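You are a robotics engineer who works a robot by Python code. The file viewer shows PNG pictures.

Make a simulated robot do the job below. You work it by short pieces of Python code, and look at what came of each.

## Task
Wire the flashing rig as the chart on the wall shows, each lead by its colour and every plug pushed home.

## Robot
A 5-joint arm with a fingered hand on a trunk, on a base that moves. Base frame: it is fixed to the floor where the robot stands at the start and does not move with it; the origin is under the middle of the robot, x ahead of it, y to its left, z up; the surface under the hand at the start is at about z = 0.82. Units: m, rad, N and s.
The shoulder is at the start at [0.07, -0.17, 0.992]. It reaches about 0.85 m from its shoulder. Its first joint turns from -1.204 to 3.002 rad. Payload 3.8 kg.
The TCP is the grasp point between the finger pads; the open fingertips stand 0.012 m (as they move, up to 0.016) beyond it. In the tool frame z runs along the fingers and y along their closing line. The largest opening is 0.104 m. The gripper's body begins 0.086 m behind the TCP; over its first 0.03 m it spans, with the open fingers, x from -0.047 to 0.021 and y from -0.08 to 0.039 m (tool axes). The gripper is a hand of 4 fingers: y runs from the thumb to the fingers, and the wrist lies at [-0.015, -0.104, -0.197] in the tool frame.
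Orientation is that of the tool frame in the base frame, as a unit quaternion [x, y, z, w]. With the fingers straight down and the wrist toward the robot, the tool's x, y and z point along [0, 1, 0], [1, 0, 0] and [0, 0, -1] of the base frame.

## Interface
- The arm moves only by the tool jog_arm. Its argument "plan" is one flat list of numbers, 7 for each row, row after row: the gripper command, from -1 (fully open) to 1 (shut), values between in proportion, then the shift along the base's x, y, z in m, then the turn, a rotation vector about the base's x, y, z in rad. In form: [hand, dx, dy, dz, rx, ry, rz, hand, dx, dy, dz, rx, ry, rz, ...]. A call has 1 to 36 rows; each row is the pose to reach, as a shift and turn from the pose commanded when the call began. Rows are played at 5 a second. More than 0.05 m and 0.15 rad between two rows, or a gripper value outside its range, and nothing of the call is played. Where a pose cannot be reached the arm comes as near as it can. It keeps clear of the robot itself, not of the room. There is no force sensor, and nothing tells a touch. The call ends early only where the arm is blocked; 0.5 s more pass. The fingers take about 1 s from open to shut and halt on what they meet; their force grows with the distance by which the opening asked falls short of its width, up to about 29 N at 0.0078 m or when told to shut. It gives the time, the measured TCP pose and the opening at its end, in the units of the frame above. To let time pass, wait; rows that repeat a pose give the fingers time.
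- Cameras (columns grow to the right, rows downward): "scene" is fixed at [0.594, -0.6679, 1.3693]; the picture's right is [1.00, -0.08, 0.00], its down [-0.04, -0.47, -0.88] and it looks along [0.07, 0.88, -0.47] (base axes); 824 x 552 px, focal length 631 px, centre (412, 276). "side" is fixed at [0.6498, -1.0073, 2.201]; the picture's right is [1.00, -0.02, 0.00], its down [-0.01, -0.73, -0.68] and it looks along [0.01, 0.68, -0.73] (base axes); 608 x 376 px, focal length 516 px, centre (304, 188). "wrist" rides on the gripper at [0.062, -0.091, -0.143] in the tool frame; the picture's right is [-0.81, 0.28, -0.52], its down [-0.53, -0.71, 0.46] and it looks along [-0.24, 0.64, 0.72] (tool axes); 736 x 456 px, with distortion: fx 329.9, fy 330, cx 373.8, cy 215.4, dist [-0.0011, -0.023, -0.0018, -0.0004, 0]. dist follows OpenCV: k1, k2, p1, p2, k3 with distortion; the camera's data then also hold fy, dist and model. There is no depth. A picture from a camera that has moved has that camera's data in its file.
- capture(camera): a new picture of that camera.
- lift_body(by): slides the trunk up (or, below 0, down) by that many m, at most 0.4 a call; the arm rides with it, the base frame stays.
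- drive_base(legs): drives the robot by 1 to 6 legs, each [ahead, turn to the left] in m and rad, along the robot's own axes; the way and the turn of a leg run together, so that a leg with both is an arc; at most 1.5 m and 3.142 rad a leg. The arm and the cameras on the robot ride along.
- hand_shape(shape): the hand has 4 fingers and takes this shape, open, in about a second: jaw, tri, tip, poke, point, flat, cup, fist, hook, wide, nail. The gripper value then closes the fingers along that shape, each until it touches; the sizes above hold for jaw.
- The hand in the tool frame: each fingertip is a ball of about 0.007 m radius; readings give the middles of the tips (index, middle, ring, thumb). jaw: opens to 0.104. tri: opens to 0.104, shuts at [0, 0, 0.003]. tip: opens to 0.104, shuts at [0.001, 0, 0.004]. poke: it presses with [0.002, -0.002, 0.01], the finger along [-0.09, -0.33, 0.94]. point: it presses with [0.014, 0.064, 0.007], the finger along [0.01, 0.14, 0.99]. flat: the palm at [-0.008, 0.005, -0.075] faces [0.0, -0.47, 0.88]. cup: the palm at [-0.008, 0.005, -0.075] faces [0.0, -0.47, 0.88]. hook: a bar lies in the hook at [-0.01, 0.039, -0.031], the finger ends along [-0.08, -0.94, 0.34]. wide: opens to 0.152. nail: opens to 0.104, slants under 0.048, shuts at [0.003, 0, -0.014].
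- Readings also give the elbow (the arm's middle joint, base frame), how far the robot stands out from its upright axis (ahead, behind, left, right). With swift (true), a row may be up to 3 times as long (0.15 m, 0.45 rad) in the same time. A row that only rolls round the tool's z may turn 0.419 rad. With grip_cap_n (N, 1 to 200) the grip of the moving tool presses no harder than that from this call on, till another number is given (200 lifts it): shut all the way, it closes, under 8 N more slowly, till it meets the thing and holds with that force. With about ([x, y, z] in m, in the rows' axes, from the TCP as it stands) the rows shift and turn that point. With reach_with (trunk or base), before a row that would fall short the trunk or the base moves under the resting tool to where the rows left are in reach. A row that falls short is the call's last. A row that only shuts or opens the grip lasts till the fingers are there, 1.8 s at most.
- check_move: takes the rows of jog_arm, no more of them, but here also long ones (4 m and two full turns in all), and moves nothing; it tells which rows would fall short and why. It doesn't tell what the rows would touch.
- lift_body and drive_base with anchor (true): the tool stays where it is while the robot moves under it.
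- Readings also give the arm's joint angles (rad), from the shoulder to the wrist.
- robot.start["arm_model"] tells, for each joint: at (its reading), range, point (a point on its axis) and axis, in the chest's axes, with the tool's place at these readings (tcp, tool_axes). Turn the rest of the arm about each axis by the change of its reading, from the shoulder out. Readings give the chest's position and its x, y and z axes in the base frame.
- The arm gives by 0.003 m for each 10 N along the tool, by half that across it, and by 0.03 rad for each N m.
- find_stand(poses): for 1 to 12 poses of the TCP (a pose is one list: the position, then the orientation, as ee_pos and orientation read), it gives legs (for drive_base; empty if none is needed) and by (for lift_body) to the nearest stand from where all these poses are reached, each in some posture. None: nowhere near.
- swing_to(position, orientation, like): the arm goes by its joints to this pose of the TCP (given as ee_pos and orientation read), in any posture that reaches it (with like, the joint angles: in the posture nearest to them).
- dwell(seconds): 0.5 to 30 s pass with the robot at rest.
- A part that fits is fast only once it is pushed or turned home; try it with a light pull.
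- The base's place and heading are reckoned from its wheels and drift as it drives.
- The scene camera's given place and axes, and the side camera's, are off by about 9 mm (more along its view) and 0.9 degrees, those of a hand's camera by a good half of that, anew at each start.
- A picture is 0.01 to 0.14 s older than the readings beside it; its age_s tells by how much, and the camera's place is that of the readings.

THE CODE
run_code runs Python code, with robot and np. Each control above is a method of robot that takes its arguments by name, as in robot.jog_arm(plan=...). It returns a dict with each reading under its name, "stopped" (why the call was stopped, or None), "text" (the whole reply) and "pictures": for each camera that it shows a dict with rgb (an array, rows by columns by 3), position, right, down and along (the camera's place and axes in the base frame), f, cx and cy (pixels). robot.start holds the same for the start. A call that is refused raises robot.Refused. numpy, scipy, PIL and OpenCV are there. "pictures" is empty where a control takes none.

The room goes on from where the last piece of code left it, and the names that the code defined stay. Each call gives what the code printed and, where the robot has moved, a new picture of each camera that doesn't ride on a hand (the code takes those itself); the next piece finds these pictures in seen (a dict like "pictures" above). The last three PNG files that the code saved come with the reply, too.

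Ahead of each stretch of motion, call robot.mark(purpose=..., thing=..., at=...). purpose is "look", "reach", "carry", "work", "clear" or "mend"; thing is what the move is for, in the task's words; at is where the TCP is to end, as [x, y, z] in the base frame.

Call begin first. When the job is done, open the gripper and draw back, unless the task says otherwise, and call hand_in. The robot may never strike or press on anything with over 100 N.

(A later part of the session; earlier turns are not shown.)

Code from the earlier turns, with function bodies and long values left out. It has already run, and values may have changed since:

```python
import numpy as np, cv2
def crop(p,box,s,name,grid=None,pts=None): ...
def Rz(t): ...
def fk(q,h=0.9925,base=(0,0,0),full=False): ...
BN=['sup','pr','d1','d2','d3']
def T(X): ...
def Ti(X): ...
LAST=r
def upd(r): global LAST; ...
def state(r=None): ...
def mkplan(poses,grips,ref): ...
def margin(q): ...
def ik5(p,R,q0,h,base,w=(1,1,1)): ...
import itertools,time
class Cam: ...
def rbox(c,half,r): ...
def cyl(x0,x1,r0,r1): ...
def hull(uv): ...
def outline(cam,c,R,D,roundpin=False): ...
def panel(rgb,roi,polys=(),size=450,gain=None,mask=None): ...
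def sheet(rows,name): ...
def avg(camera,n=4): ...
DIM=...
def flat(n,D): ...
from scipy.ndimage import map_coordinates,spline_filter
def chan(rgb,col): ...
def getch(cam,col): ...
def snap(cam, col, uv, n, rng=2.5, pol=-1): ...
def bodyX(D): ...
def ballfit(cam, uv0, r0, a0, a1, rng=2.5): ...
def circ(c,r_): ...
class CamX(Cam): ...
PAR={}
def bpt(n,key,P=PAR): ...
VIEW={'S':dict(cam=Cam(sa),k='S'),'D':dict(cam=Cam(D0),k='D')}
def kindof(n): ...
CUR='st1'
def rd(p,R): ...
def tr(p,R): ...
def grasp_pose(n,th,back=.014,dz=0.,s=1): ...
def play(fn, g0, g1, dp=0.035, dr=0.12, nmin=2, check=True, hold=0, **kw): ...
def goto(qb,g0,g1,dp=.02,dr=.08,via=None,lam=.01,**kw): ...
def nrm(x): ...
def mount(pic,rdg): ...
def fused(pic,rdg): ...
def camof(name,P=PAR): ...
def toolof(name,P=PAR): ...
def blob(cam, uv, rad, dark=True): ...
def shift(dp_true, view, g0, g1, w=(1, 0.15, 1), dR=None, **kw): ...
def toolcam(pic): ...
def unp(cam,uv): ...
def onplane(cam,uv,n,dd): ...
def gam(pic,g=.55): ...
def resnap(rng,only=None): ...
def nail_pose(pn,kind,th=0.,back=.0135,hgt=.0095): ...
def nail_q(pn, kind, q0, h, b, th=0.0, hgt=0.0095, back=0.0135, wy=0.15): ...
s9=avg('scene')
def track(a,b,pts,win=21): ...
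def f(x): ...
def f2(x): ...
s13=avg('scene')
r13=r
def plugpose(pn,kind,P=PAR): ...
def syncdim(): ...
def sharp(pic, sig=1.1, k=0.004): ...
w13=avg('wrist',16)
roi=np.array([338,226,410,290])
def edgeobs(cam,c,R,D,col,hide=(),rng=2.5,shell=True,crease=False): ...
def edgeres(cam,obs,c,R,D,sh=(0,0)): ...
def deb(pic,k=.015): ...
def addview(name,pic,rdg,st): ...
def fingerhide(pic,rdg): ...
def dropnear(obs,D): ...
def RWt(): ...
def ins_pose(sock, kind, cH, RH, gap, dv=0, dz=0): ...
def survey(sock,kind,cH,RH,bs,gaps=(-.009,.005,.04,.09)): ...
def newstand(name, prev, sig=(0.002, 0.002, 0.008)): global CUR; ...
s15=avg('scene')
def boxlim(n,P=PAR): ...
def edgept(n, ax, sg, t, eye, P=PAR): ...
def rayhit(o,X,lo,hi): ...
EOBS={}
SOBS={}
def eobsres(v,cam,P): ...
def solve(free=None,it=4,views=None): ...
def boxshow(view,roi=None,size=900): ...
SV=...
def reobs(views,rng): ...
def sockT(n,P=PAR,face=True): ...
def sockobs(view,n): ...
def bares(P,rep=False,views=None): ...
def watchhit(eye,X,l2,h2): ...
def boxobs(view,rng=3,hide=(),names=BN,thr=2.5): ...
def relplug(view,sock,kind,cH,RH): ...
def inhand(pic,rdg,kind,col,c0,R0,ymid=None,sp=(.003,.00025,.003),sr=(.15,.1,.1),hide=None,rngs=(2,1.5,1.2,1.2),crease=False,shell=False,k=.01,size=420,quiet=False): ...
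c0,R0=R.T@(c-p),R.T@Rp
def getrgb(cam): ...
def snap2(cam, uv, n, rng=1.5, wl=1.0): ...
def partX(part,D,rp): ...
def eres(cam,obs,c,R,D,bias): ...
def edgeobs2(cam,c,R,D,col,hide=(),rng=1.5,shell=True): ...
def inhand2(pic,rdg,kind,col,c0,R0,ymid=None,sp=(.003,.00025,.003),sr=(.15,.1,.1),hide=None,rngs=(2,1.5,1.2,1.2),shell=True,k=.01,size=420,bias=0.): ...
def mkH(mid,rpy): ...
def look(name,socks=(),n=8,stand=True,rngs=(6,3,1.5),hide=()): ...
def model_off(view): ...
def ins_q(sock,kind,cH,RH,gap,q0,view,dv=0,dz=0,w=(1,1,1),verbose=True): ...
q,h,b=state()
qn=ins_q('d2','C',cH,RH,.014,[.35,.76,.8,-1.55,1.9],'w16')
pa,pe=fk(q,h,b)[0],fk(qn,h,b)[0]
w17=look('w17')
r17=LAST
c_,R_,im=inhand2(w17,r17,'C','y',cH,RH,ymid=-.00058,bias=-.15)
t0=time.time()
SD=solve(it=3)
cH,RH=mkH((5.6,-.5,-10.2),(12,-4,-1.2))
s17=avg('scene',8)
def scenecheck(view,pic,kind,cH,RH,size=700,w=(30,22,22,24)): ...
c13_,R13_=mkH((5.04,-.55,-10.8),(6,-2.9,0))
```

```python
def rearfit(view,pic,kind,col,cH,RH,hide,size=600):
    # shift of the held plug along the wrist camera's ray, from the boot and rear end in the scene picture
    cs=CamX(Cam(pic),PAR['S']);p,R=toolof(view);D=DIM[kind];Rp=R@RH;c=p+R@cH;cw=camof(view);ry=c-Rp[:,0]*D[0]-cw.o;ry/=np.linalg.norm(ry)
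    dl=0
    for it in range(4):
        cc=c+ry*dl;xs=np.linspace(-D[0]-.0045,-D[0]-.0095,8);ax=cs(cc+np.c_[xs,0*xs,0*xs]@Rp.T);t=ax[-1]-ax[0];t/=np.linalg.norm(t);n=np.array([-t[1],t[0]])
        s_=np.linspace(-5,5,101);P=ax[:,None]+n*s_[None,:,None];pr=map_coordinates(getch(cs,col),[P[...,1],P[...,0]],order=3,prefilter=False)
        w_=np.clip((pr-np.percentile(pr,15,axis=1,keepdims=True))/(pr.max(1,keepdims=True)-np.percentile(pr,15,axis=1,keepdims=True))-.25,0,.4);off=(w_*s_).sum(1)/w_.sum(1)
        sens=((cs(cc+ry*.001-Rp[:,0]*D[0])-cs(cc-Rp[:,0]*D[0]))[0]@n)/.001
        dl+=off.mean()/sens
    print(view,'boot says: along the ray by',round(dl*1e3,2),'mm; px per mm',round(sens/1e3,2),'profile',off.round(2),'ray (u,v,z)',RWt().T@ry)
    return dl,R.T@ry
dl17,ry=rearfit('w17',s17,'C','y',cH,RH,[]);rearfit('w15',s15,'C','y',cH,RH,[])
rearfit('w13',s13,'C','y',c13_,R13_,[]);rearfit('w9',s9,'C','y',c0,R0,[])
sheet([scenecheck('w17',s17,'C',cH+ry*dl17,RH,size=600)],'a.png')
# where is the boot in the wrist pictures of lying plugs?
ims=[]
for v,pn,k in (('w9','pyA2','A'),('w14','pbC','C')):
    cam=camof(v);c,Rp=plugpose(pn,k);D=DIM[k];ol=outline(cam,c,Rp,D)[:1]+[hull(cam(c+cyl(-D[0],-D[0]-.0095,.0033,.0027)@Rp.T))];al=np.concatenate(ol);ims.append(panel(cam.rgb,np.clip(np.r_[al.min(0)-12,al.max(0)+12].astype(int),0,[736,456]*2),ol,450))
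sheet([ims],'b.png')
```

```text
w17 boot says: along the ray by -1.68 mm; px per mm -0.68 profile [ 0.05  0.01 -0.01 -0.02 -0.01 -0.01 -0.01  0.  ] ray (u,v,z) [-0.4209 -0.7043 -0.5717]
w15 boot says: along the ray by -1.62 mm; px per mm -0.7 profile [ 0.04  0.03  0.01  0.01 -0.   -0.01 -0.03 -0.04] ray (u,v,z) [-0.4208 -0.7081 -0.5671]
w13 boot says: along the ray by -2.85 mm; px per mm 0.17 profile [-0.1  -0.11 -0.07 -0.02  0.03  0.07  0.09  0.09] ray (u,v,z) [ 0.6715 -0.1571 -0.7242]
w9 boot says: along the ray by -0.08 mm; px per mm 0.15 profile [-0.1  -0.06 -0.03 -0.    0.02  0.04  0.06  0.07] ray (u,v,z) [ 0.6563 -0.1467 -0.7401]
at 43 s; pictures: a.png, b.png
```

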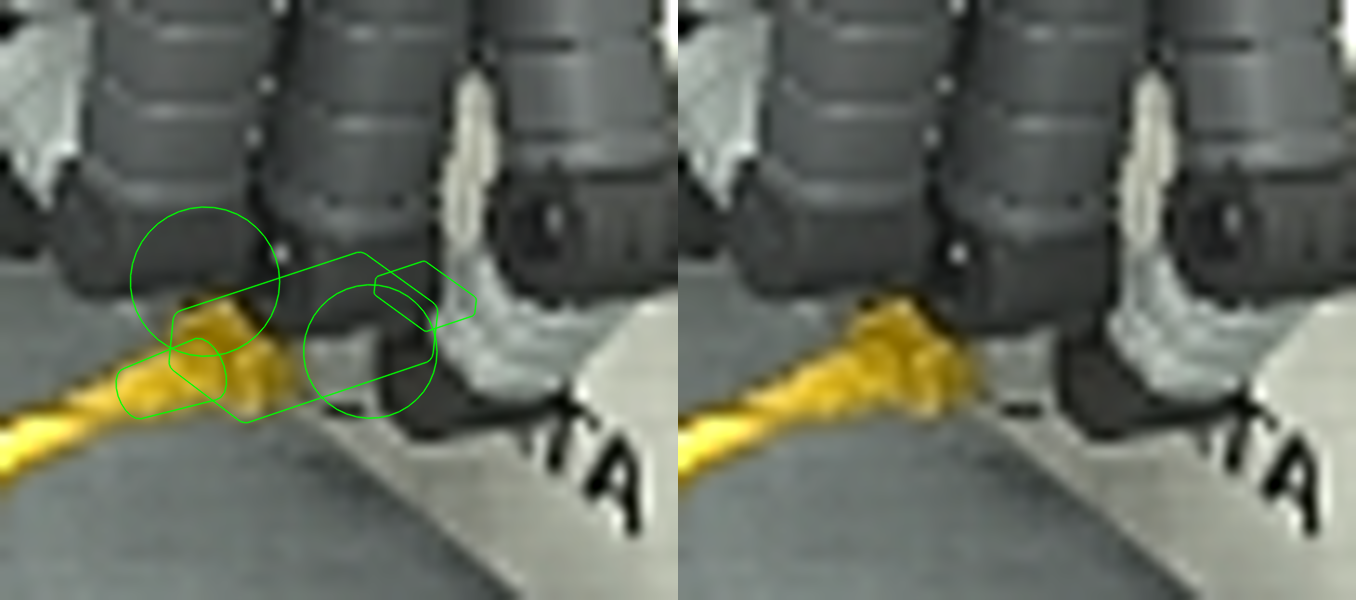

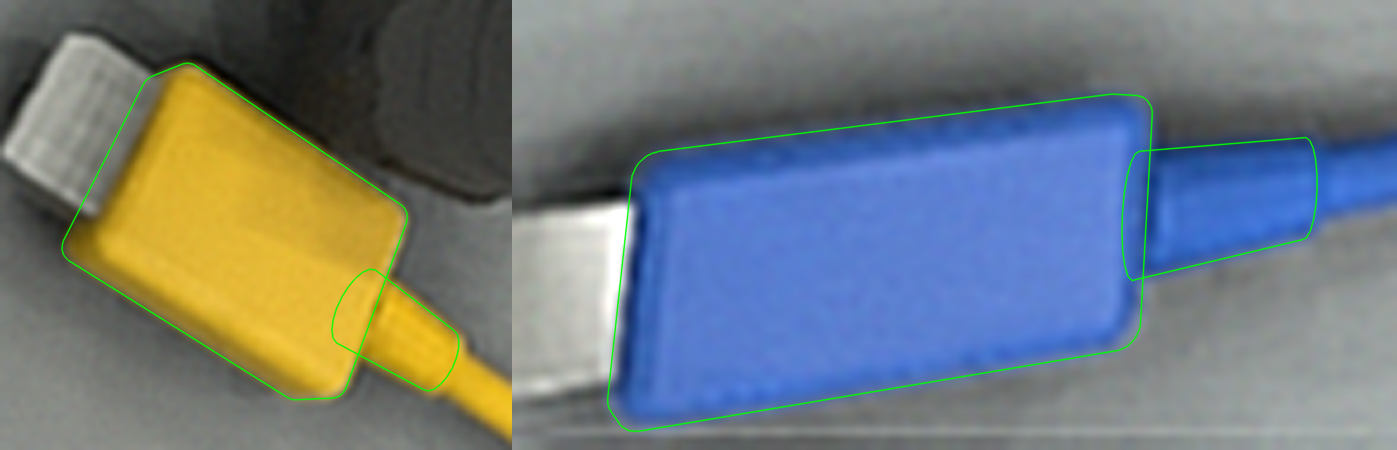

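```python
m_=(cH+RH@[-.013,0,0]-ry*.0013)*1e3;cH,RH=mkH(m_,(12,-3.4,-1.6));print(m_)
relplug('w17','d2','C',cH,RH)
robot.mark(purpose='work',thing='yellow lead, small plug into dock 2',at=[float(v) for v in rd(*ins_pose('d2','C',cH,RH,-.007))[0]])
q,h,b=state()
qn=ins_q('d2','C',cH,RH,.002,q,'w17')
r=goto(qn,1,1,dp=.004)
w18=look('w18',stand=False,rngs=(4,2,1.2));r18=LAST
relplug('w18','d2','C',cH,RH)
s18=avg('scene',6);rearfit('w18',s18,'C','y',cH,RH,[])
sheet([[panel(sharp(w17),roi,[],500),panel(sharp(w18),roi,[],500)],scenecheck('w18',s18,'C',cH,RH,size=500)],'a.png')
```

```text
[  6.101   -1.1822 -11.1867]
w17 tip - socket (u,v,z) mm [-13.54   0.18   0.24] roll,pitch,yaw [-2.8  0.5 -0.5]
gap 0.002 q [ 0.2758  0.8219  0.7853 -1.6196  1.8842] pos err 0.0 turn left [-0.98 -0.43  0.23] margin 0.39
5 rows; stopped None err mm (bench axes) [ 0.6358  0.4114 -1.5381] deg 0.31 gap 0.0082 h 1.3358
w18 drift [-0.5 -1.3 -1. ] noise [-0.7 -0.1 -0.2 -1.7 -1.5  0.9] edges 206 0.64 {}
w18 tip - socket (u,v,z) mm [-2.78 -0.39  0.1 ] roll,pitch,yaw [-1.1  0.4 -0.5]
w18 boot says: along the ray by -0.09 mm; px per mm -0.68 profile [ 0.04  0.01 -0.01 -0.01 -0.01  0.    0.   -0.02] ray (u,v,z) [-0.4194 -0.6877 -0.5926]
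at 44 s; pictures: scene, side, a.png
```

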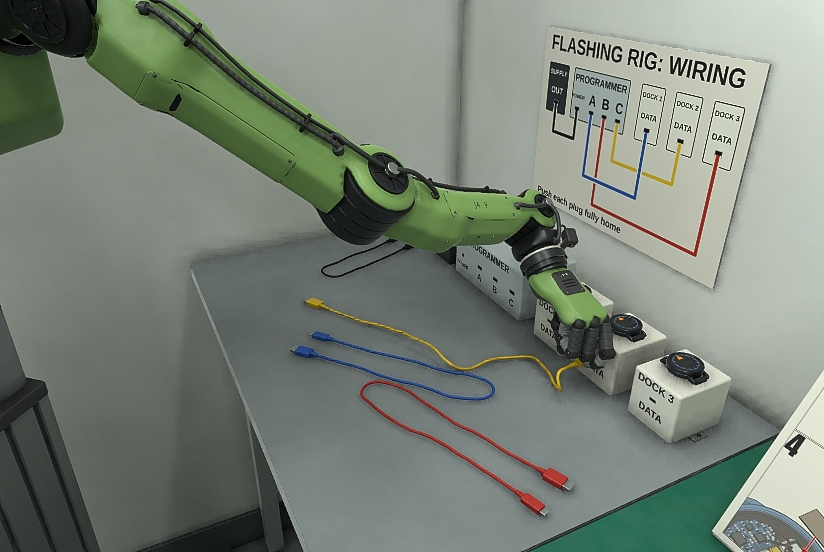

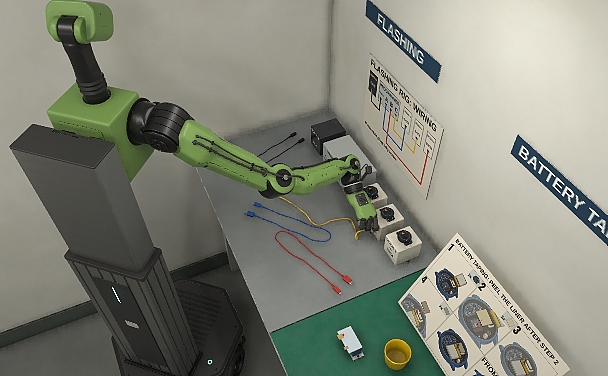

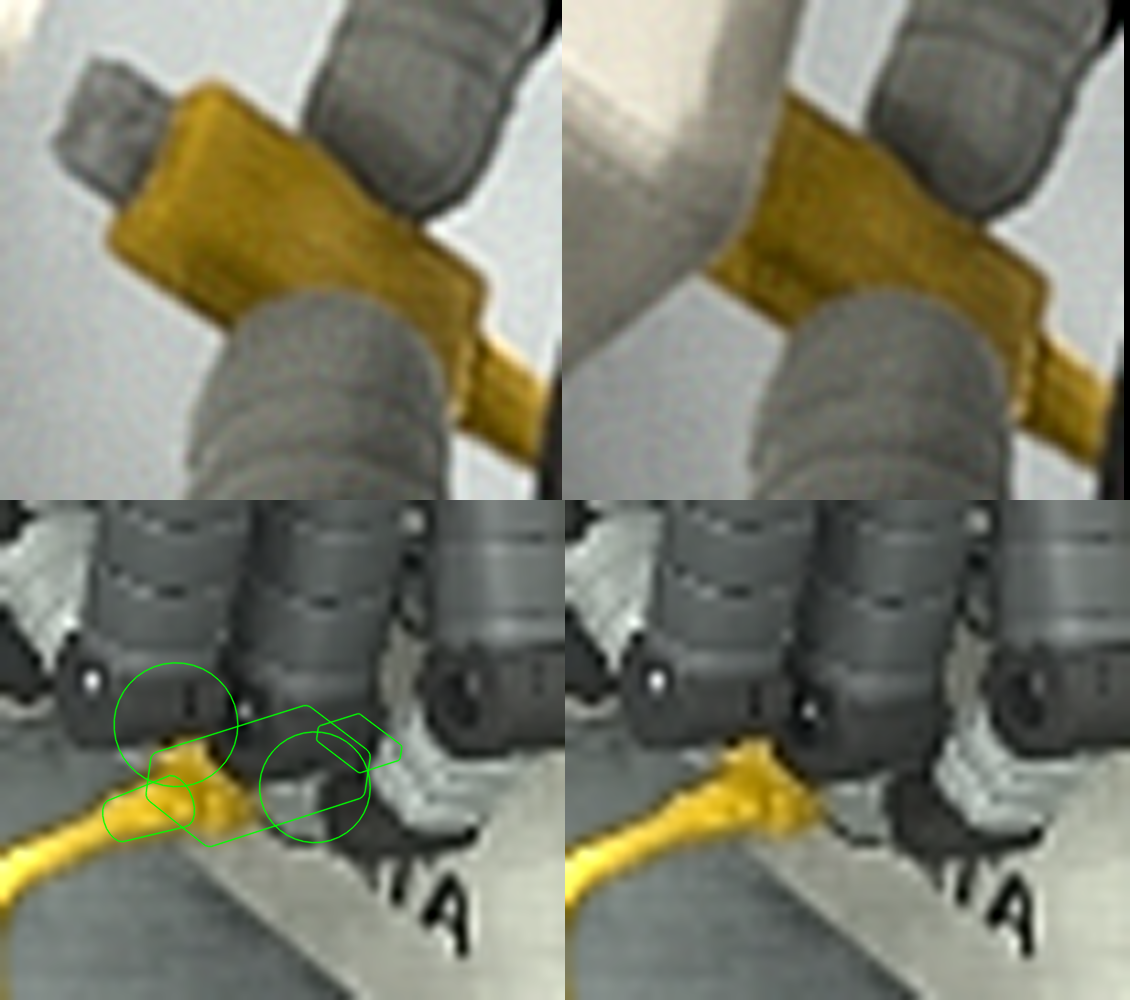

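```python
def plugshift(a,b_):
    # how the plug's rear end and the fingertips moved in the wrist picture (px)
    def ch(p,c):
        x=chan(p['rgb'],c);x=x/np.percentile(x[250:290,370:408],90);return np.clip(x*200,0,255).astype(np.uint8)
    o,_,_=cv2.calcOpticalFlowPyrLK(ch(a,COL),ch(b_,COL),np.float32([[398,266]])[:,None],None,winSize=(15,15),maxLevel=1,criteria=(3,50,.001))
    return (o[0,0]-[398,266]).round(2)
COL='y'
def step(name,sock,kind,gap,prev,dp=.0015,dv=0,dz=0,**kw):
    q,h,b=state();qn=ins_q(sock,kind,cH,RH,gap,q,prev,dv,dz)
    goto(qn,1,1,dp=dp,**kw);pic=look(name,stand=False,rngs=(6,3,1.2));relplug(name,sock,kind,cH,RH);print('plug moved in the picture',plugshift(WREF,pic),LAST['fingertips'][0],LAST['fingertips'][3]);return pic
WREF=w18
w19=step('w19','d2','C',-.003,'w18')
s19=avg('scene',6)
sheet([[panel(sharp(w18),roi,[],500),panel(sharp(w19),roi,[],500)],scenecheck('w19',s19,'C',cH,RH,size=500)],'a.png')
```

```text
gap -0.003 q [ 0.2995  0.8236  0.7521 -1.5912  1.8738] pos err 0.0 turn left [-0.25 -0.12  0.06] margin 0.42
6 rows; stopped None err mm (bench axes) [-1.1482 -0.0851 -0.5548] deg 0.21 gap 0.0079 h 1.3355
w19 drift [-0.5 -1.3 -1. ] noise [-0.2  0.5  0.  -2.  -0.7 -0.7] edges 195 0.73 {}
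w19 tip - socket (u,v,z) mm [ 1.7  -0.03 -0.04] roll,pitch,yaw [-0.3  0.1  0.1]
plug moved in the picture [ 1.31 -0.17] [0.0051, 0.0103, -0.0138] [0.0039, -0.0137, -0.0144]
at 46 s; pictures: scene, side, a.png
```

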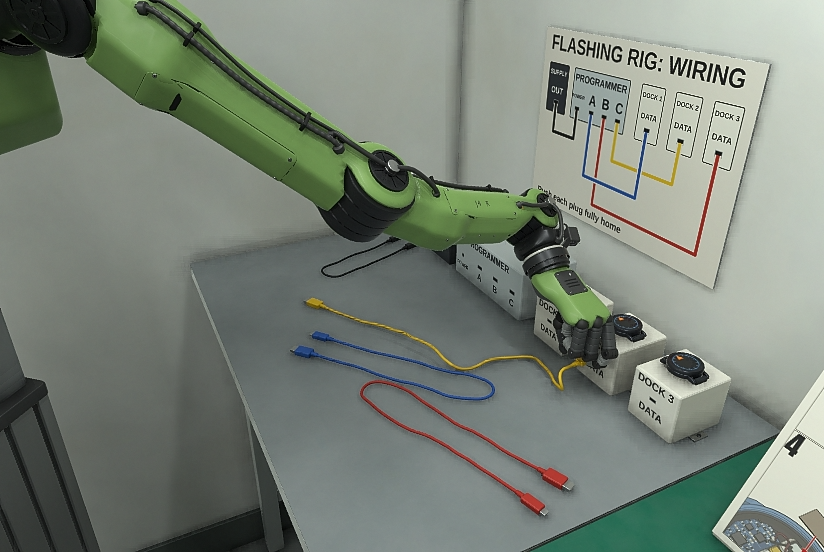

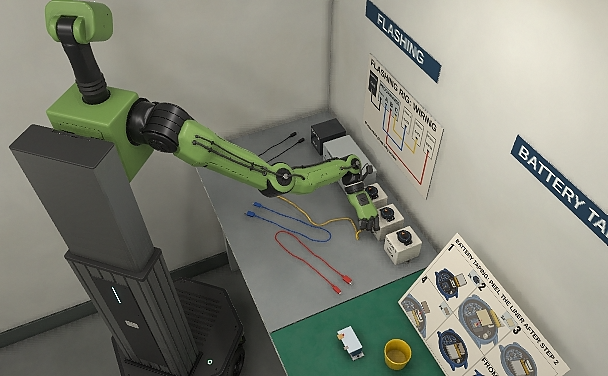

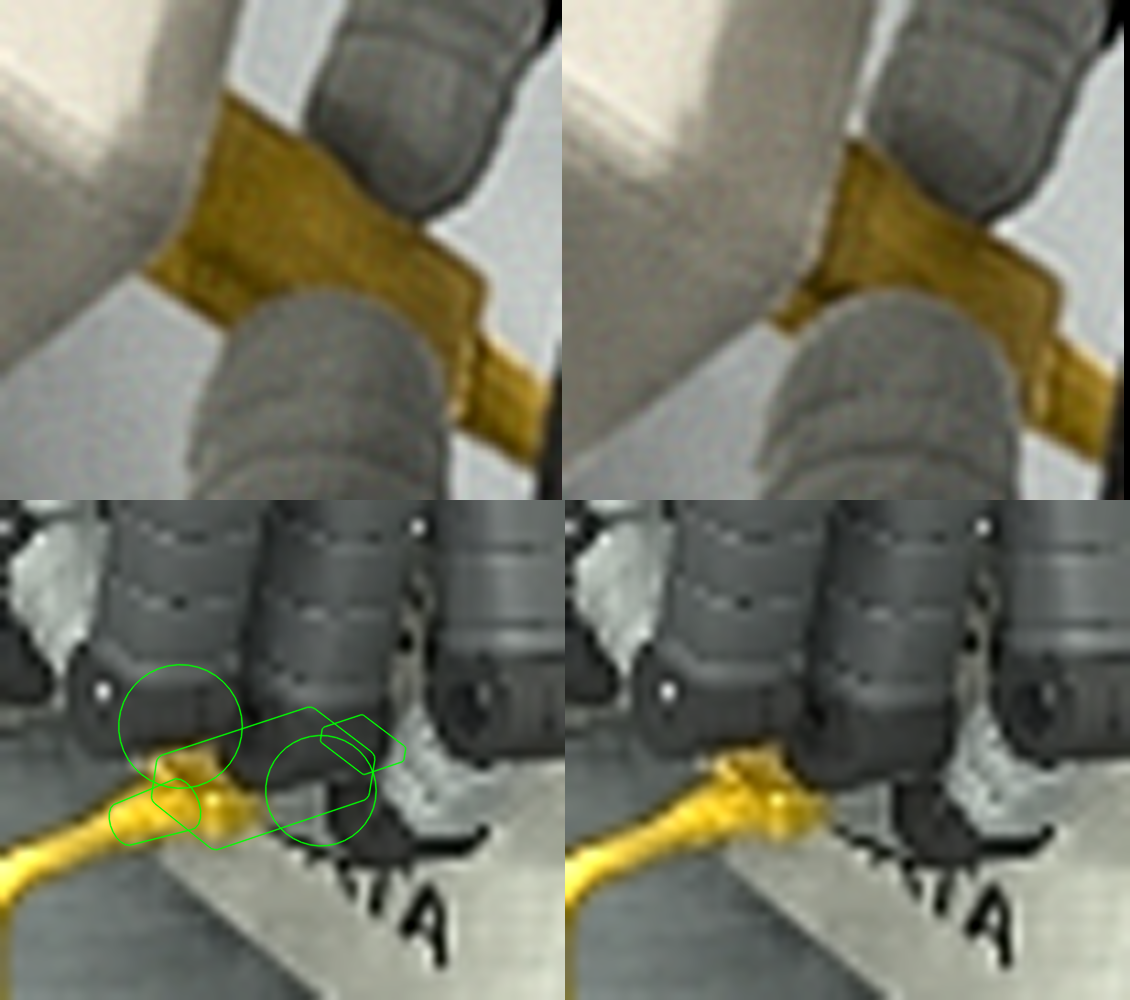

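```python
def nudge(du,dv=0,dz=0,n=None,g=1,**kw):
    # small commanded step in bench axes, along reachable poses, about the plug's tip
    q,h,b=state();p,R=fk(q,h,b);d_=Rz(-PAR[CUR][2])@RWt()@np.array([du,dv,dz]);tip=cH+RH[:,0]*DIM[KIND][3];X=p+R@tip+d_;pt=p+d_;qn=q
    for _ in range(2):
        qn,e,eo=ik5(pt,R,qn,h,b);pt=X-fk(qn,h,b)[1]@tip
    n=n or max(2,int(np.ceil(np.linalg.norm(d_)/.001)))
    plan=mkplan([fk(q+(qn-q)*(i+1)/n,h,b) for i in range(n)],[g]*n,(p,R))
    r=upd(robot.jog_arm(plan=plan,**kw));print('stopped',r['stopped'],'gap',r['finger_gap']);return r
KIND='C'
def peek(name,sock):
    pic=look(name,stand=False,rngs=(5,2.5,1.2));relplug(name,sock,KIND,cH,RH);print('plug moved in the picture',plugshift(WREF,pic),LAST['fingertips'][0],LAST['fingertips'][3]);return pic
nudge(.0015)
w20=peek('w20','d2');s20=avg('scene',6)
sheet([[panel(sharp(w19),roi,[],500),panel(sharp(w20),roi,[],500)],scenecheck('w20',s20,'C',cH,RH,size=500)],'a.png')
```

```text
stopped None gap 0.0079
w20 drift [-0.5 -1.3 -1. ] noise [ 0.   0.2  0.1 -2.  -1.5 -0.6] edges 230 0.7 {}
w20 tip - socket (u,v,z) mm [ 2.29 -0.11 -0.31] roll,pitch,yaw [-0.1  0.   0.1]
plug moved in the picture [ 2.14 -0.07] [0.0051, 0.0103, -0.0138] [0.002, -0.0129, -0.0148]
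at 46 s; pictures: scene, side, a.png
```

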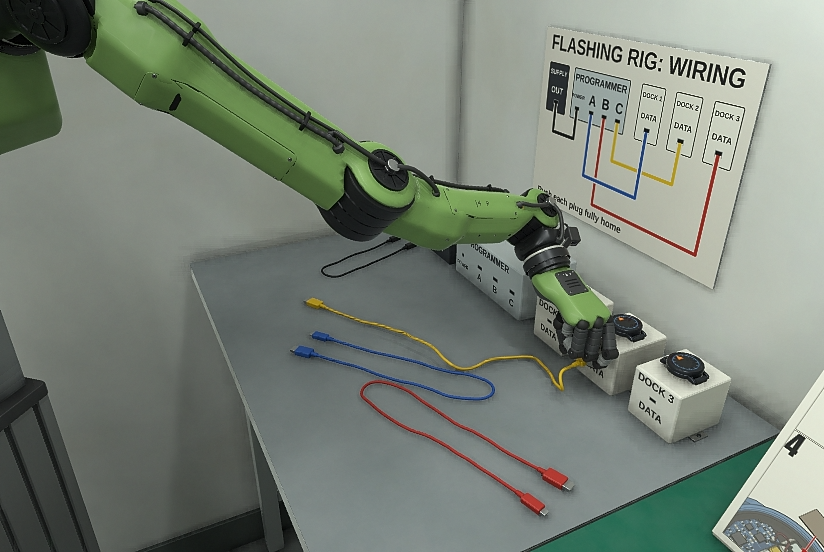

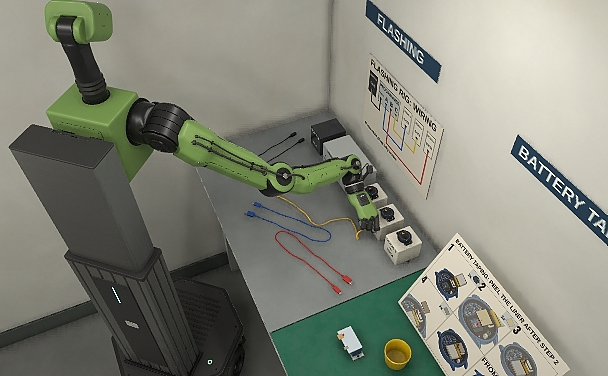

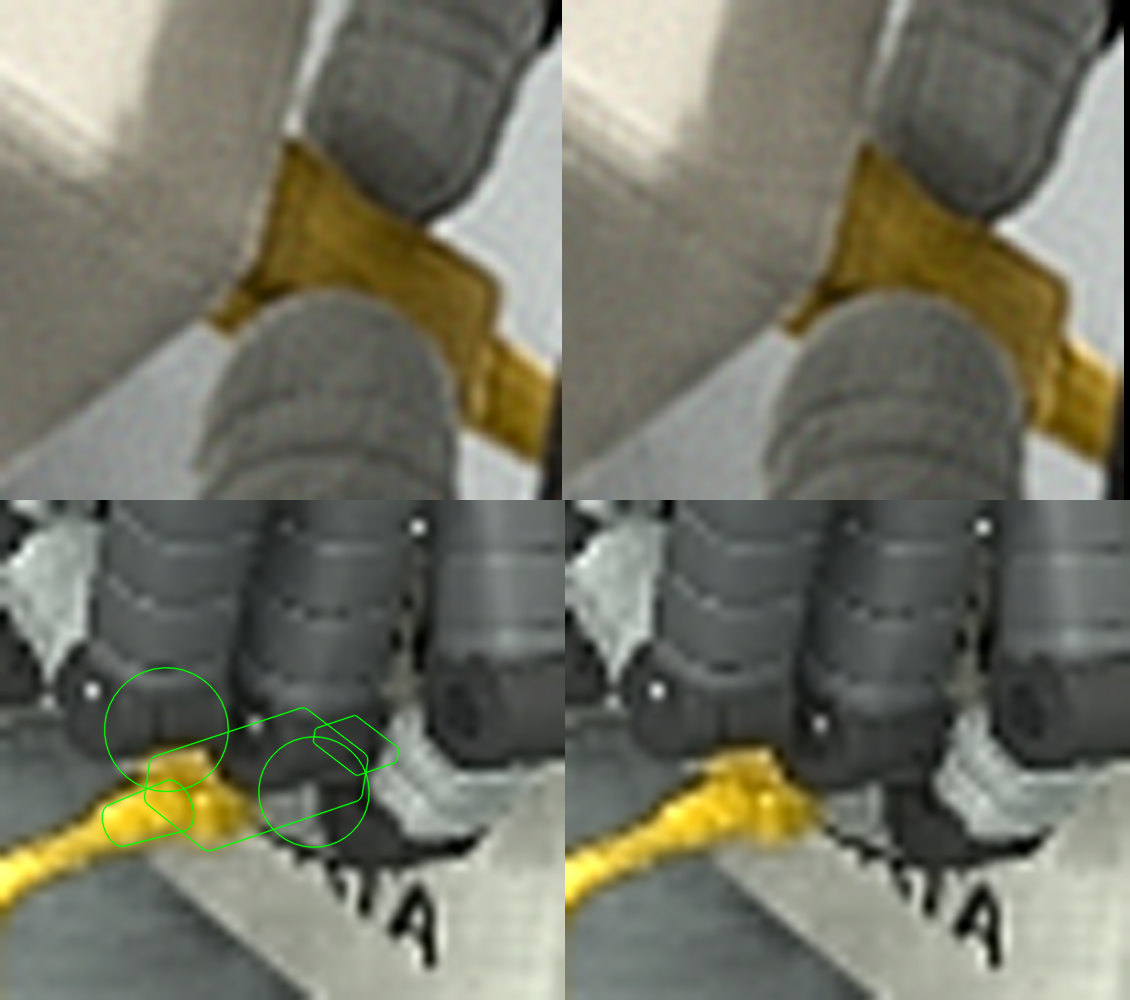

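```python
def boxhide(view):
    cam=camof(view);out=[]
    for n in BN:
        lo,hi=boxlim(n);X=rbox((lo+hi)/2,(hi-lo)/2,PAR['rb'][0])@RWt().T
        if (((X-cam.o)@cam.R[:,2])>.03).all() and RWt().T.dot(cam.o)[0]>lo[0]:
            uv=cam(X)
            if np.abs(uv).max()<1500: out.append(hull(uv))
    return out
def bootline(pic,col,cH,RH,kind):
    tc=toolcam(deb(pic));D=DIM[kind];xs=np.linspace(-D[0]-.002,-D[0]-.0045,6);ax=tc(cH+np.c_[xs,0*xs,0*xs]@RH.T);t=ax[-1]-ax[0];t/=np.linalg.norm(t);n=np.array([-t[1],t[0]])
    o1,_=snap(tc,col,ax-n*6,np.tile(-n,(6,1)),2);return -o1.mean()
for v,pic,sc in (('w17',w17,s17),('w18',w18,s18),('w19',w19,s19),('w20',w20,s20)):
    tc=toolcam(deb(pic));hide=fingerhide(pic,VIEW[v]['rd'])+boxhide(v)
    ob=[o for o in edgeobs2(tc,cH,RH,DIM['C'],'y',hide,2.5,False) if o['part']==0][0]
    X=bodyX(DIM['C']);Pm=X[ob['i0']]*(1-ob['t'])+X[ob['i1']]*ob['t'];e=-edgeres(tc,[ob],cH,RH,DIM['C'])
    far=(Pm[:,1]<0)&(np.abs(ob['n']@[.55,-.83])>.95);nearr=(Pm[:,1]>0)&(np.abs(ob['n']@[.55,-.83])>.95);rear=(Pm[:,0]<-.024)&(ob['n'][:,0]>.9)
    g=lambda k: (round(np.median(e[k]),2),round(Pm[k,0].mean()*1e3)) if k.sum() else None
    print(v,'far front',g(far&(Pm[:,0]>-.013)),'far rear',g(far&(Pm[:,0]<-.013)),'near',g(nearr),'rear face',g(rear),'boot',round(bootline(pic,'y',cH,RH,'C'),2))
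    print('     index',ballfit(tc,(389,240.5),12,-10,60,2)[0].round(2),'thumb',ballfit(tc,(380.5,278.5),16,230,350,2)[0].round(2));rearfit(v,sc,'C','y',cH,RH,[])
a,b_=nrm(sharp(w18)),nrm(sharp(w20))
crop(np.stack([a,b_,b_],-1).astype(np.uint8),(345,205,425,305),10,'a.png',10);
```

```text
w17 far front (np.float64(-0.17), -4) far rear (np.float64(-0.39), -22) near (np.float64(0.11), -5) rear face (np.float64(-1.0), -25) boot 0.33
     index [389.89 240.71] thumb [379.25 278.06]
w17 boot says: along the ray by -0.11 mm; px per mm -0.68 profile [ 0.07  0.02 -0.01 -0.02 -0.02 -0.02 -0.02 -0.02] ray (u,v,z) [-0.4212 -0.7043 -0.5715]
w18 far front (np.float64(-0.21), -5) far rear (np.float64(-0.37), -22) near (np.float64(0.05), -6) rear face (np.float64(-1.03), -25) boot 0.31
     index [389.83 240.87] thumb [379.34 278.38]
w18 boot says: along the ray by -0.09 mm; px per mm -0.68 profile [ 0.04  0.01 -0.01 -0.01 -0.01  0.    0.   -0.02] ray (u,v,z) [-0.4194 -0.6877 -0.5926]
w19 far front None far rear (np.float64(0.2), -22) near (np.float64(0.35), -9) rear face (np.float64(0.89), -25) boot -0.82
     index [389.89 241.12] thumb [380.17 278.45]
w19 boot says: along the ray by -0.47 mm; px per mm -0.68 profile [ 0.12  0.06  0.01 -0.01 -0.02 -0.04 -0.05 -0.07] ray (u,v,z) [-0.4102 -0.6829 -0.6044]
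w20 far front None far rear (np.float64(0.23), -22) near (np.float64(0.06), -10) rear face (np.float64(1.79), -25) boot -1.28
     index [389.98 241.09] thumb [380.7 278.7]
w20 boot says: along the ray by -0.36 mm; px per mm -0.68 profile [ 0.16  0.08  0.03 -0.01 -0.04 -0.06 -0.07 -0.1 ] ray (u,v,z) [-0.4092 -0.6809 -0.6073]
at 46 s; pictures: a.png
```

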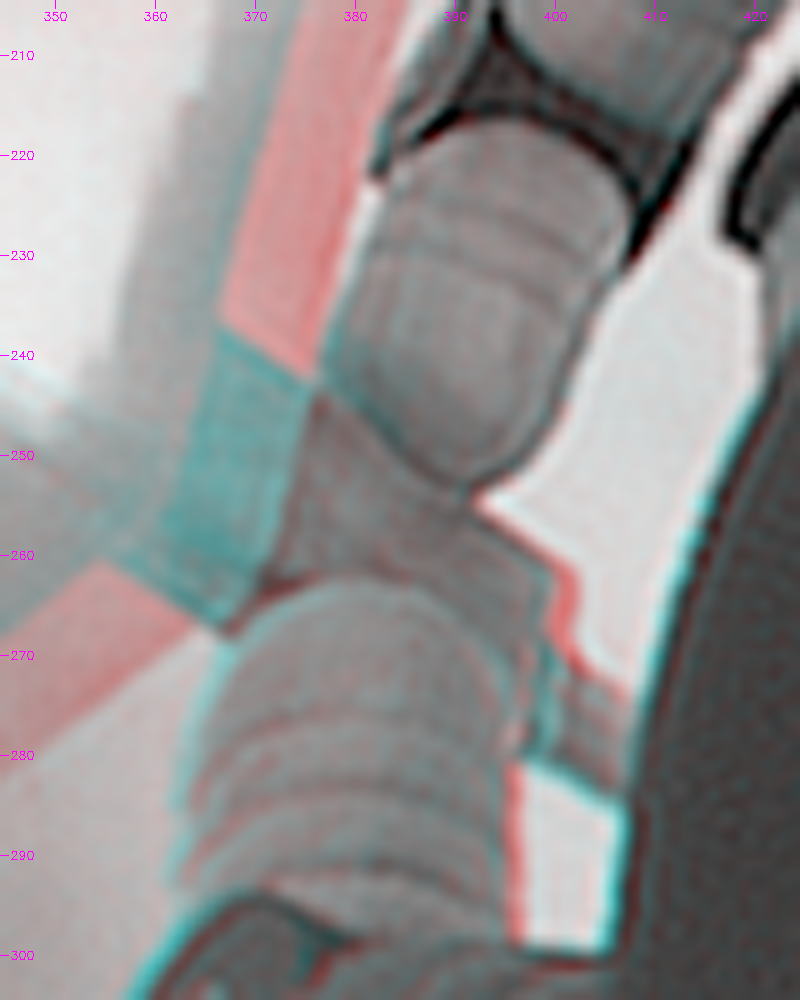

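```python
def rearstate(v,pic,kind='C'):
    tc=toolcam(deb(pic));D=DIM[kind];hide=fingerhide(pic,VIEW[v]['rd'])+boxhide(v)
    ob=[o for o in edgeobs2(tc,cH,RH,D,COL,hide,3.5,False) if o['part']==0][0]
    X=bodyX(D);Pm=X[ob['i0']]*(1-ob['t'])+X[ob['i1']]*ob['t'];e=-edgeres(tc,[ob],cH,RH,D)
    far=(Pm[:,1]<0)&(np.abs(ob['n']@[.55,-.83])>.95);nearr=(Pm[:,1]>0)&(np.abs(ob['n']@[.55,-.83])>.95);rear=(Pm[:,0]<-D[0]+.0015)&(ob['n'][:,0]>.9)
    g=lambda k: round(float(np.median(e[k])),2) if k.sum() else np.nan
    out=np.array([g(rear),g(far&(Pm[:,0]<-.013)),g(nearr),round(bootline(pic,COL,cH,RH,kind),2)]);return out
RS0=rearstate('w18',w18)
def peek(name,sock):
    pic=look(name,stand=False,rngs=(5,2.5,1.2));tip,e=relplug(name,sock,KIND,cH,RH);rs=rearstate(name,pic,KIND)-RS0
    print('   px: rear face back, far edge out, near edge out, boot to near',rs,' -> tip depth mm',round(tip[0]*1e3-rs[0]*.51,2),'gap',LAST['finger_gap']);return pic
def path(pts,g=1,**kw):
    # rows through the given offsets (mm, bench axes) of the plug's tip from the commanded pose
    q,h,b=state();p,R=fk(q,h,b);tip=cH+RH[:,0]*DIM[KIND][3];ps=[];qn=q
    for d_ in pts:
        d_=Rz(-PAR[CUR][2])@RWt()@np.array(d_)*1e-3;X=p+R@tip+d_;pt=p+d_
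        for _ in range(2):
            qn,e,eo=ik5(pt,R,qn,h,b);pt=X-fk(qn,h,b)[1]@tip
        ps.append(fk(qn,h,b))
    r=upd(robot.jog_arm(plan=mkplan(ps,[g]*len(ps),(p,R)),**kw))
    if r['stopped']: print('STOPPED',r['stopped'])
    return r
path([(-1,0,0),(-1.9,-.2,-.1),(-1.9,-.5,-.35),(-1.9,-.8,-.6),(-1.9,-1.1,-.85),(-1.9,-1.4,-1.1)])
w21=peek('w21','d2')
sheet([[panel(sharp(x),roi,[],450) for x in (w18,w20,w21)]],'a.png')
```

```text
w21 drift [-0.5 -1.3 -1. ] noise [-0.   0.1 -0.1 -0.8 -0.7 -0.9] edges 194 0.76 {}
w21 tip - socket (u,v,z) mm [ 2.01 -0.42 -0.96] roll,pitch,yaw [-0.2  0.   0.1]
   px: rear face back, far edge out, near edge out, boot to near [ 1.97  0.55   nan -0.7 ]  -> tip depth mm 1.0 gap 0.0079
at 48 s; pictures: scene, side, a.png
```

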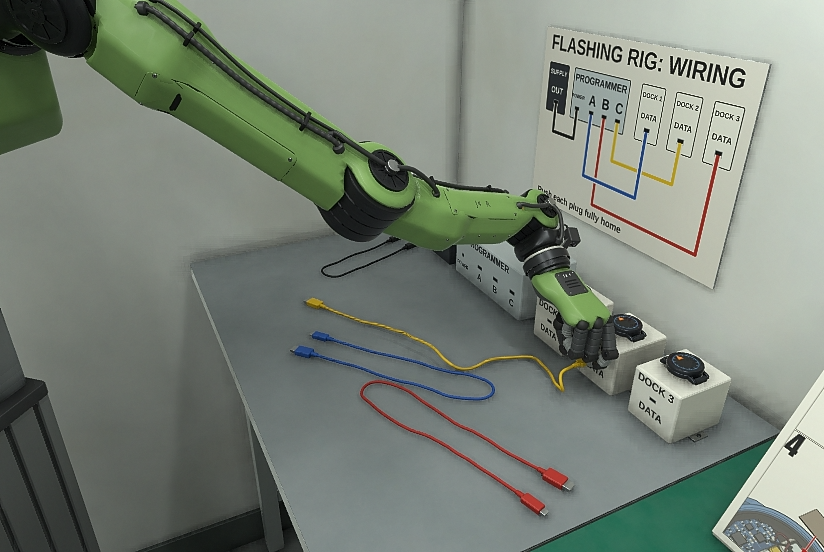

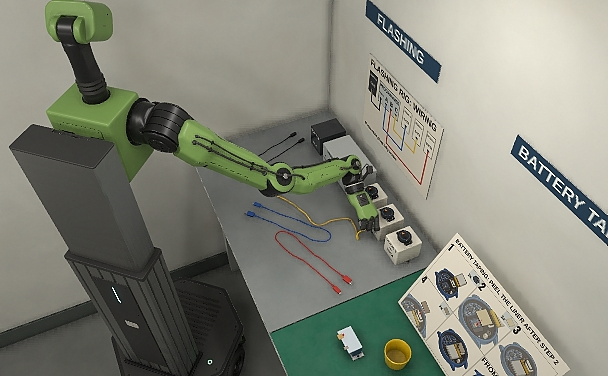

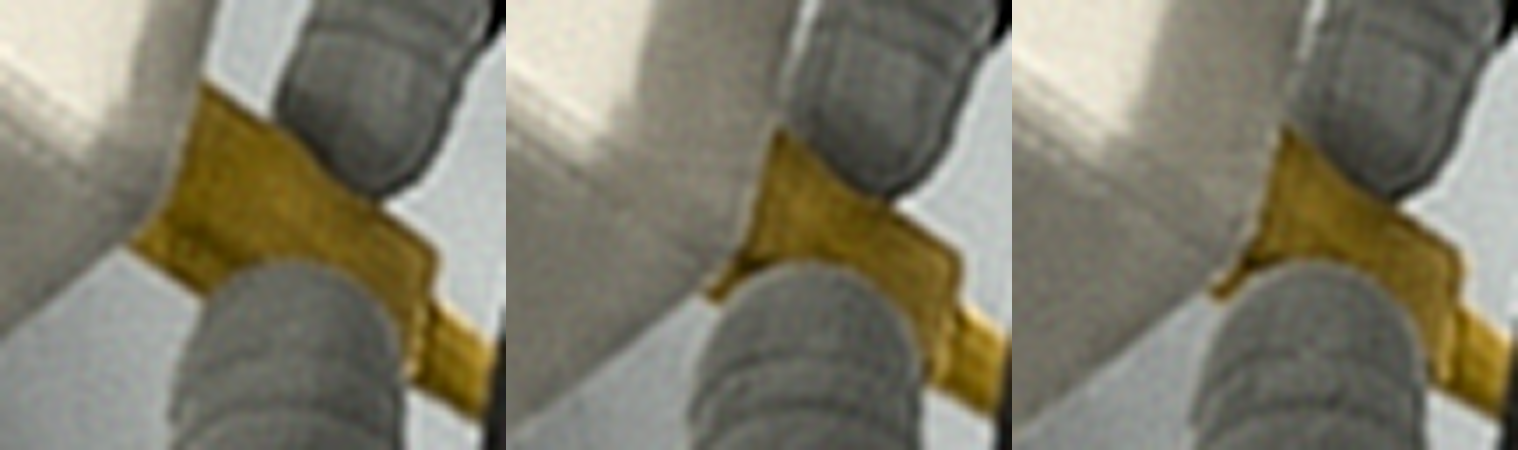

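```python
s21=avg('scene',8);rearfit('w21',s21,'C','y',cH,RH,[])
for v in ('w17','w18','w19','w20','w21'):
    rdg=VIEW[v]['rd'];print(v,T(rdg['ee_pos'])*1e3,T(VIEW[v]['p'])*1e3,T(toolof(v)[0])*1e3,rdg['joint angles'])
sheet([scenecheck('w18',s18,'C',cH,RH,size=600,w=(26,12,14,20)),scenecheck('w21',s21,'C',cH,RH,size=600,w=(26,12,14,20))],'a.png')
crop(avg('side',6),(340,190,400,250),14,'b.png',10);
```

```text
w21 boot says: along the ray by 0.03 mm; px per mm -0.68 profile [ 0.17  0.07  0.01 -0.03 -0.04 -0.05 -0.05 -0.06] ray (u,v,z) [-0.4091 -0.6826 -0.6056]
w17 [ 798.0117 -311.415   855.5   ] [ 797.7229 -311.2149  855.8968] [ 796.5948 -312.7601  855.8016] [0.223, 0.819, 0.0, 0.859, 0.0, -1.674, 1.915]
w18 [ 809.3717 -311.7608  854.5   ] [ 809.2354 -311.6157  855.7398] [ 807.3796 -313.0626  855.4985] [0.278, 0.822, 0.0, 0.782, 0.0, -1.62, 1.887]
w19 [ 813.3392 -312.1334  855.3   ] [ 813.184  -311.7336  855.1688] [ 811.9431 -312.8139  855.188 ] [0.295, 0.822, 0.0, 0.759, 0.0, -1.592, 1.873]
w20 [ 813.6647 -311.6195  855.1   ] [ 813.6519 -311.4253  854.8116] [ 812.5456 -312.8654  854.8764] [0.3, 0.822, 0.0, 0.749, 0.0, -1.583, 1.871]
w21 [ 813.4948 -311.7649  854.9   ] [ 813.4995 -311.6153  854.2948] [ 812.2685 -313.2019  854.2314] [0.295, 0.822, 0.0, 0.752, 0.0, -1.585, 1.874]
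at 48 s; pictures: a.png, b.png
```

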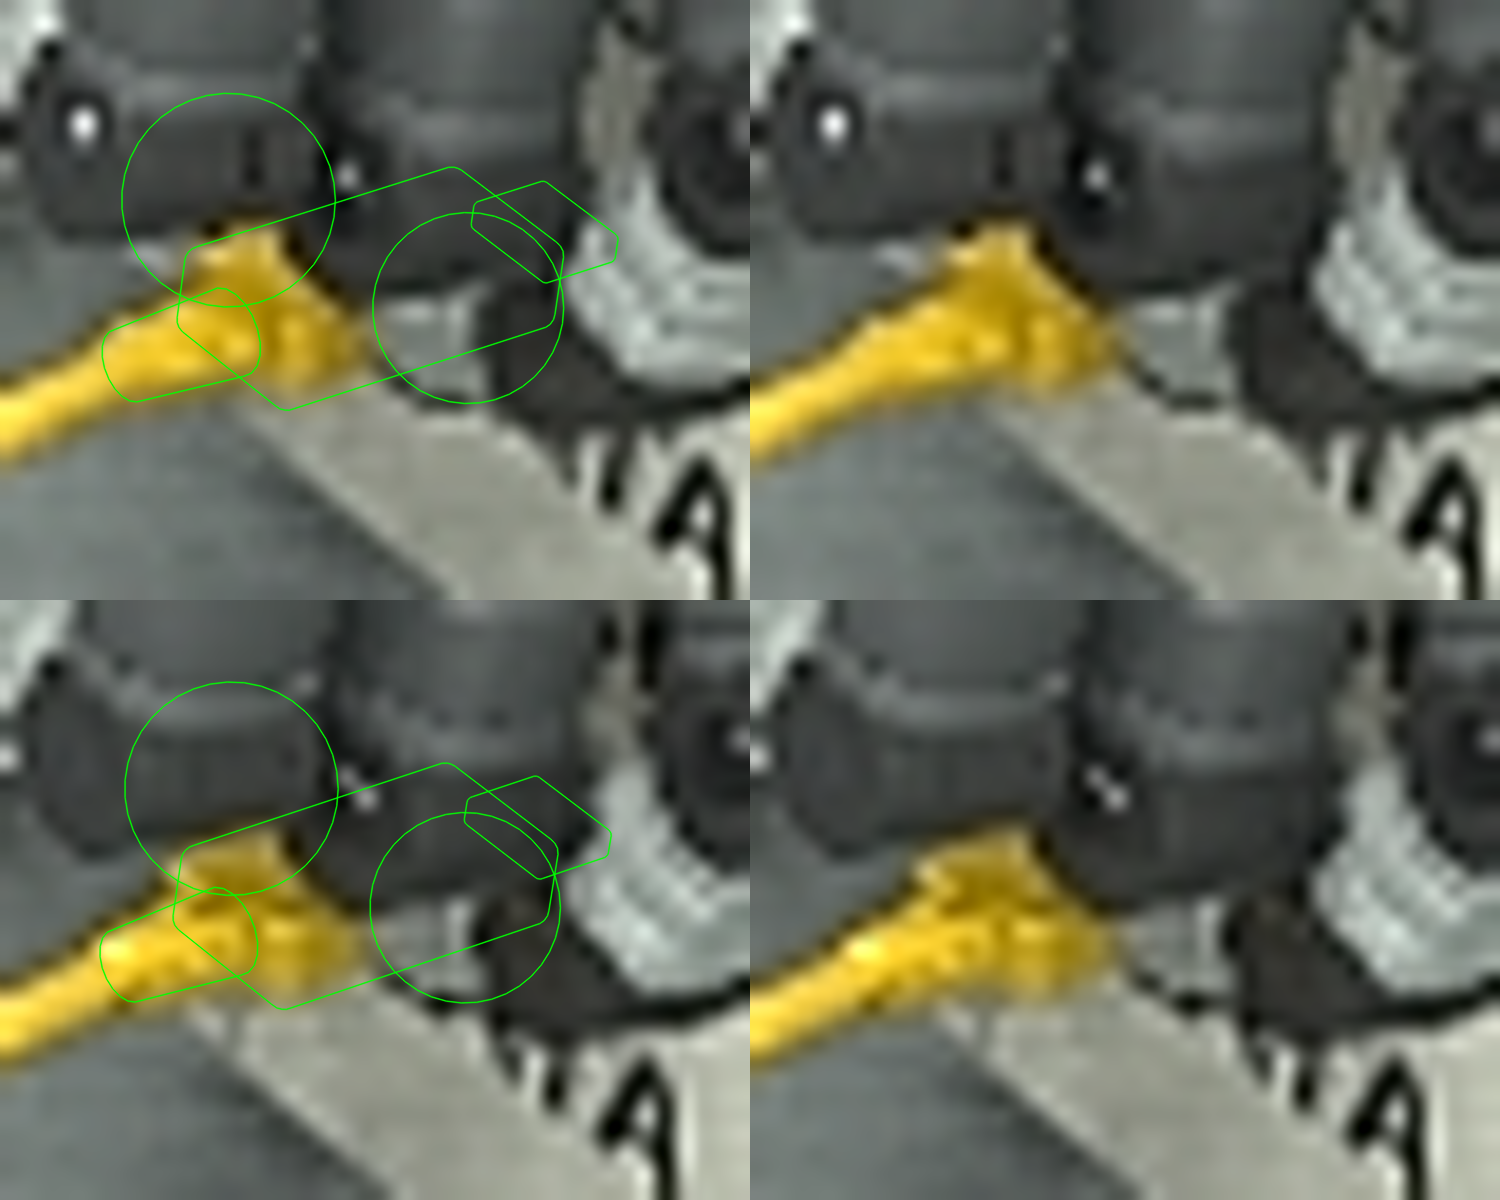

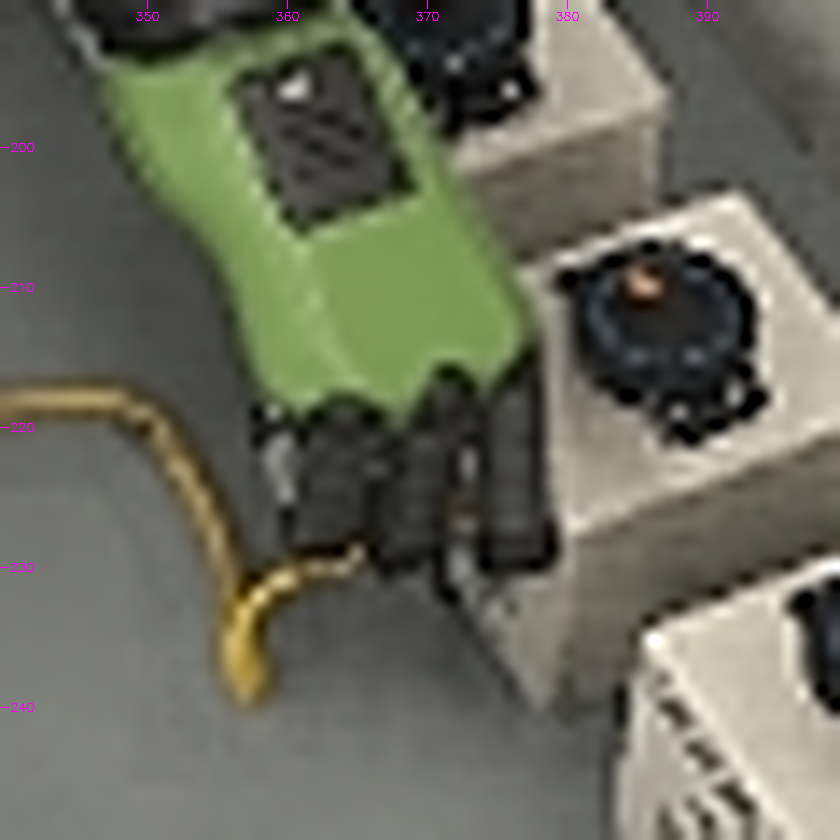

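```python
path([(-.2,-.4,-.2),(-.3,-.8,-.45),(-.3,-1.2,-.7),(-.3,-1.5,-.9)])
w22=peek('w22','d2');s22=avg('scene',8);rearfit('w22',s22,'C','y',cH,RH,[])
sheet([[panel(sharp(x),roi,[],450) for x in (w18,w21,w22)]],'a.png')
```

```text
w22 drift [-0.5 -1.3 -1. ] noise [ 0.7  0.   0.7 -1.9 -1.7  0.6] edges 187 0.62 {}
w22 tip - socket (u,v,z) mm [ 2.11 -1.71 -2.  ] roll,pitch,yaw [-0.3 -0.   0.2]
   px: rear face back, far edge out, near edge out, boot to near [ 1.34  0.26   nan -0.62]  -> tip depth mm 1.42 gap 0.0079
w22 boot says: along the ray by 0.65 mm; px per mm -0.68 profile [ 0.27  0.16  0.07  0.01 -0.05 -0.1  -0.15 -0.21] ray (u,v,z) [-0.4071 -0.684  -0.6054]
at 49 s; pictures: scene, side, a.png
```

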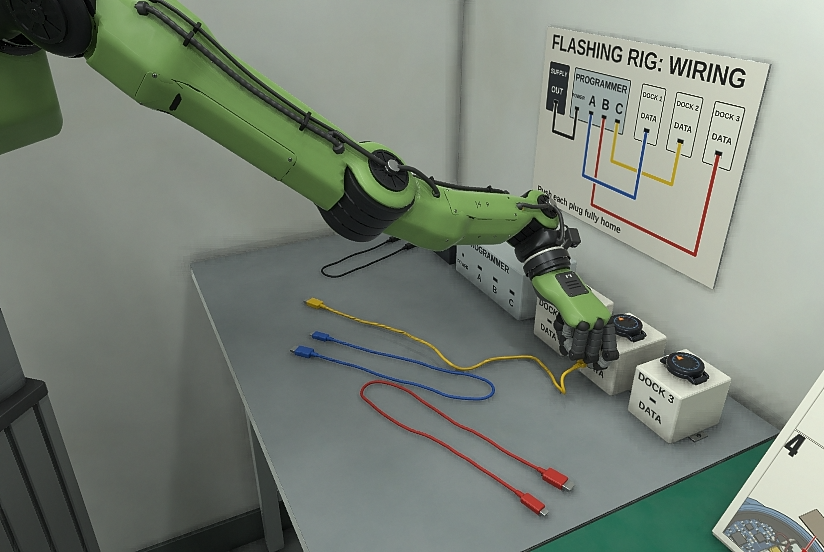

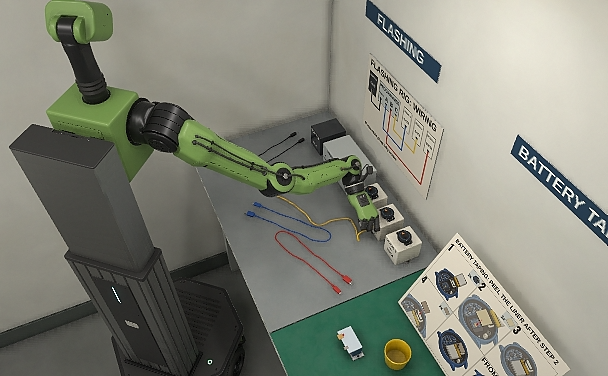

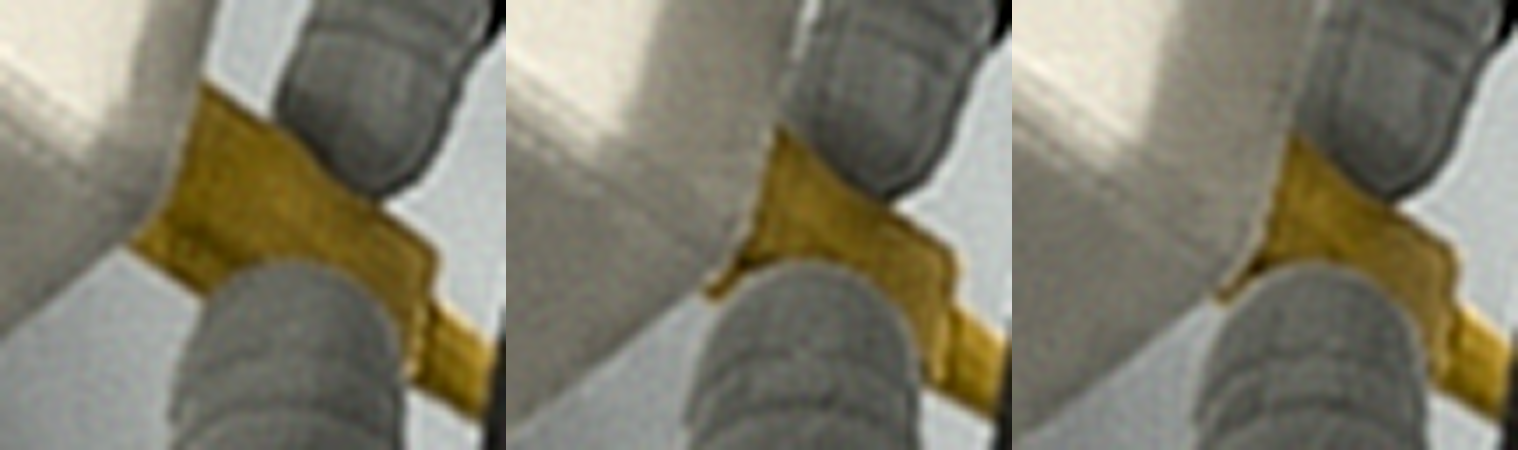

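```python
path([(.8,.1,.1),(1.6,.3,.2),(2.5,.5,.3)])
w23=peek('w23','d2');s23=avg('scene',8);rearfit('w23',s23,'C','y',cH,RH,[])
sheet([[panel(sharp(x),roi,[],450) for x in (w18,w22,w23)]],'a.png')
```

```text
w23 drift [-0.5 -1.3 -1. ] noise [ 0.1 -0.6  0.1 -2.  -1.5 -0.1] edges 223 0.61 {}
w23 tip - socket (u,v,z) mm [ 2.84 -2.18 -2.42] roll,pitch,yaw [-0.  -0.1  0.2]
   px: rear face back, far edge out, near edge out, boot to near [ 1.63  0.16   nan -0.54]  -> tip depth mm 2.01 gap 0.0079
w23 boot says: along the ray by 1.52 mm; px per mm -0.68 profile [ 0.35  0.2   0.08 -0.   -0.06 -0.12 -0.18 -0.26] ray (u,v,z) [-0.4062 -0.6818 -0.6085]
at 50 s; pictures: scene, side, a.png
```

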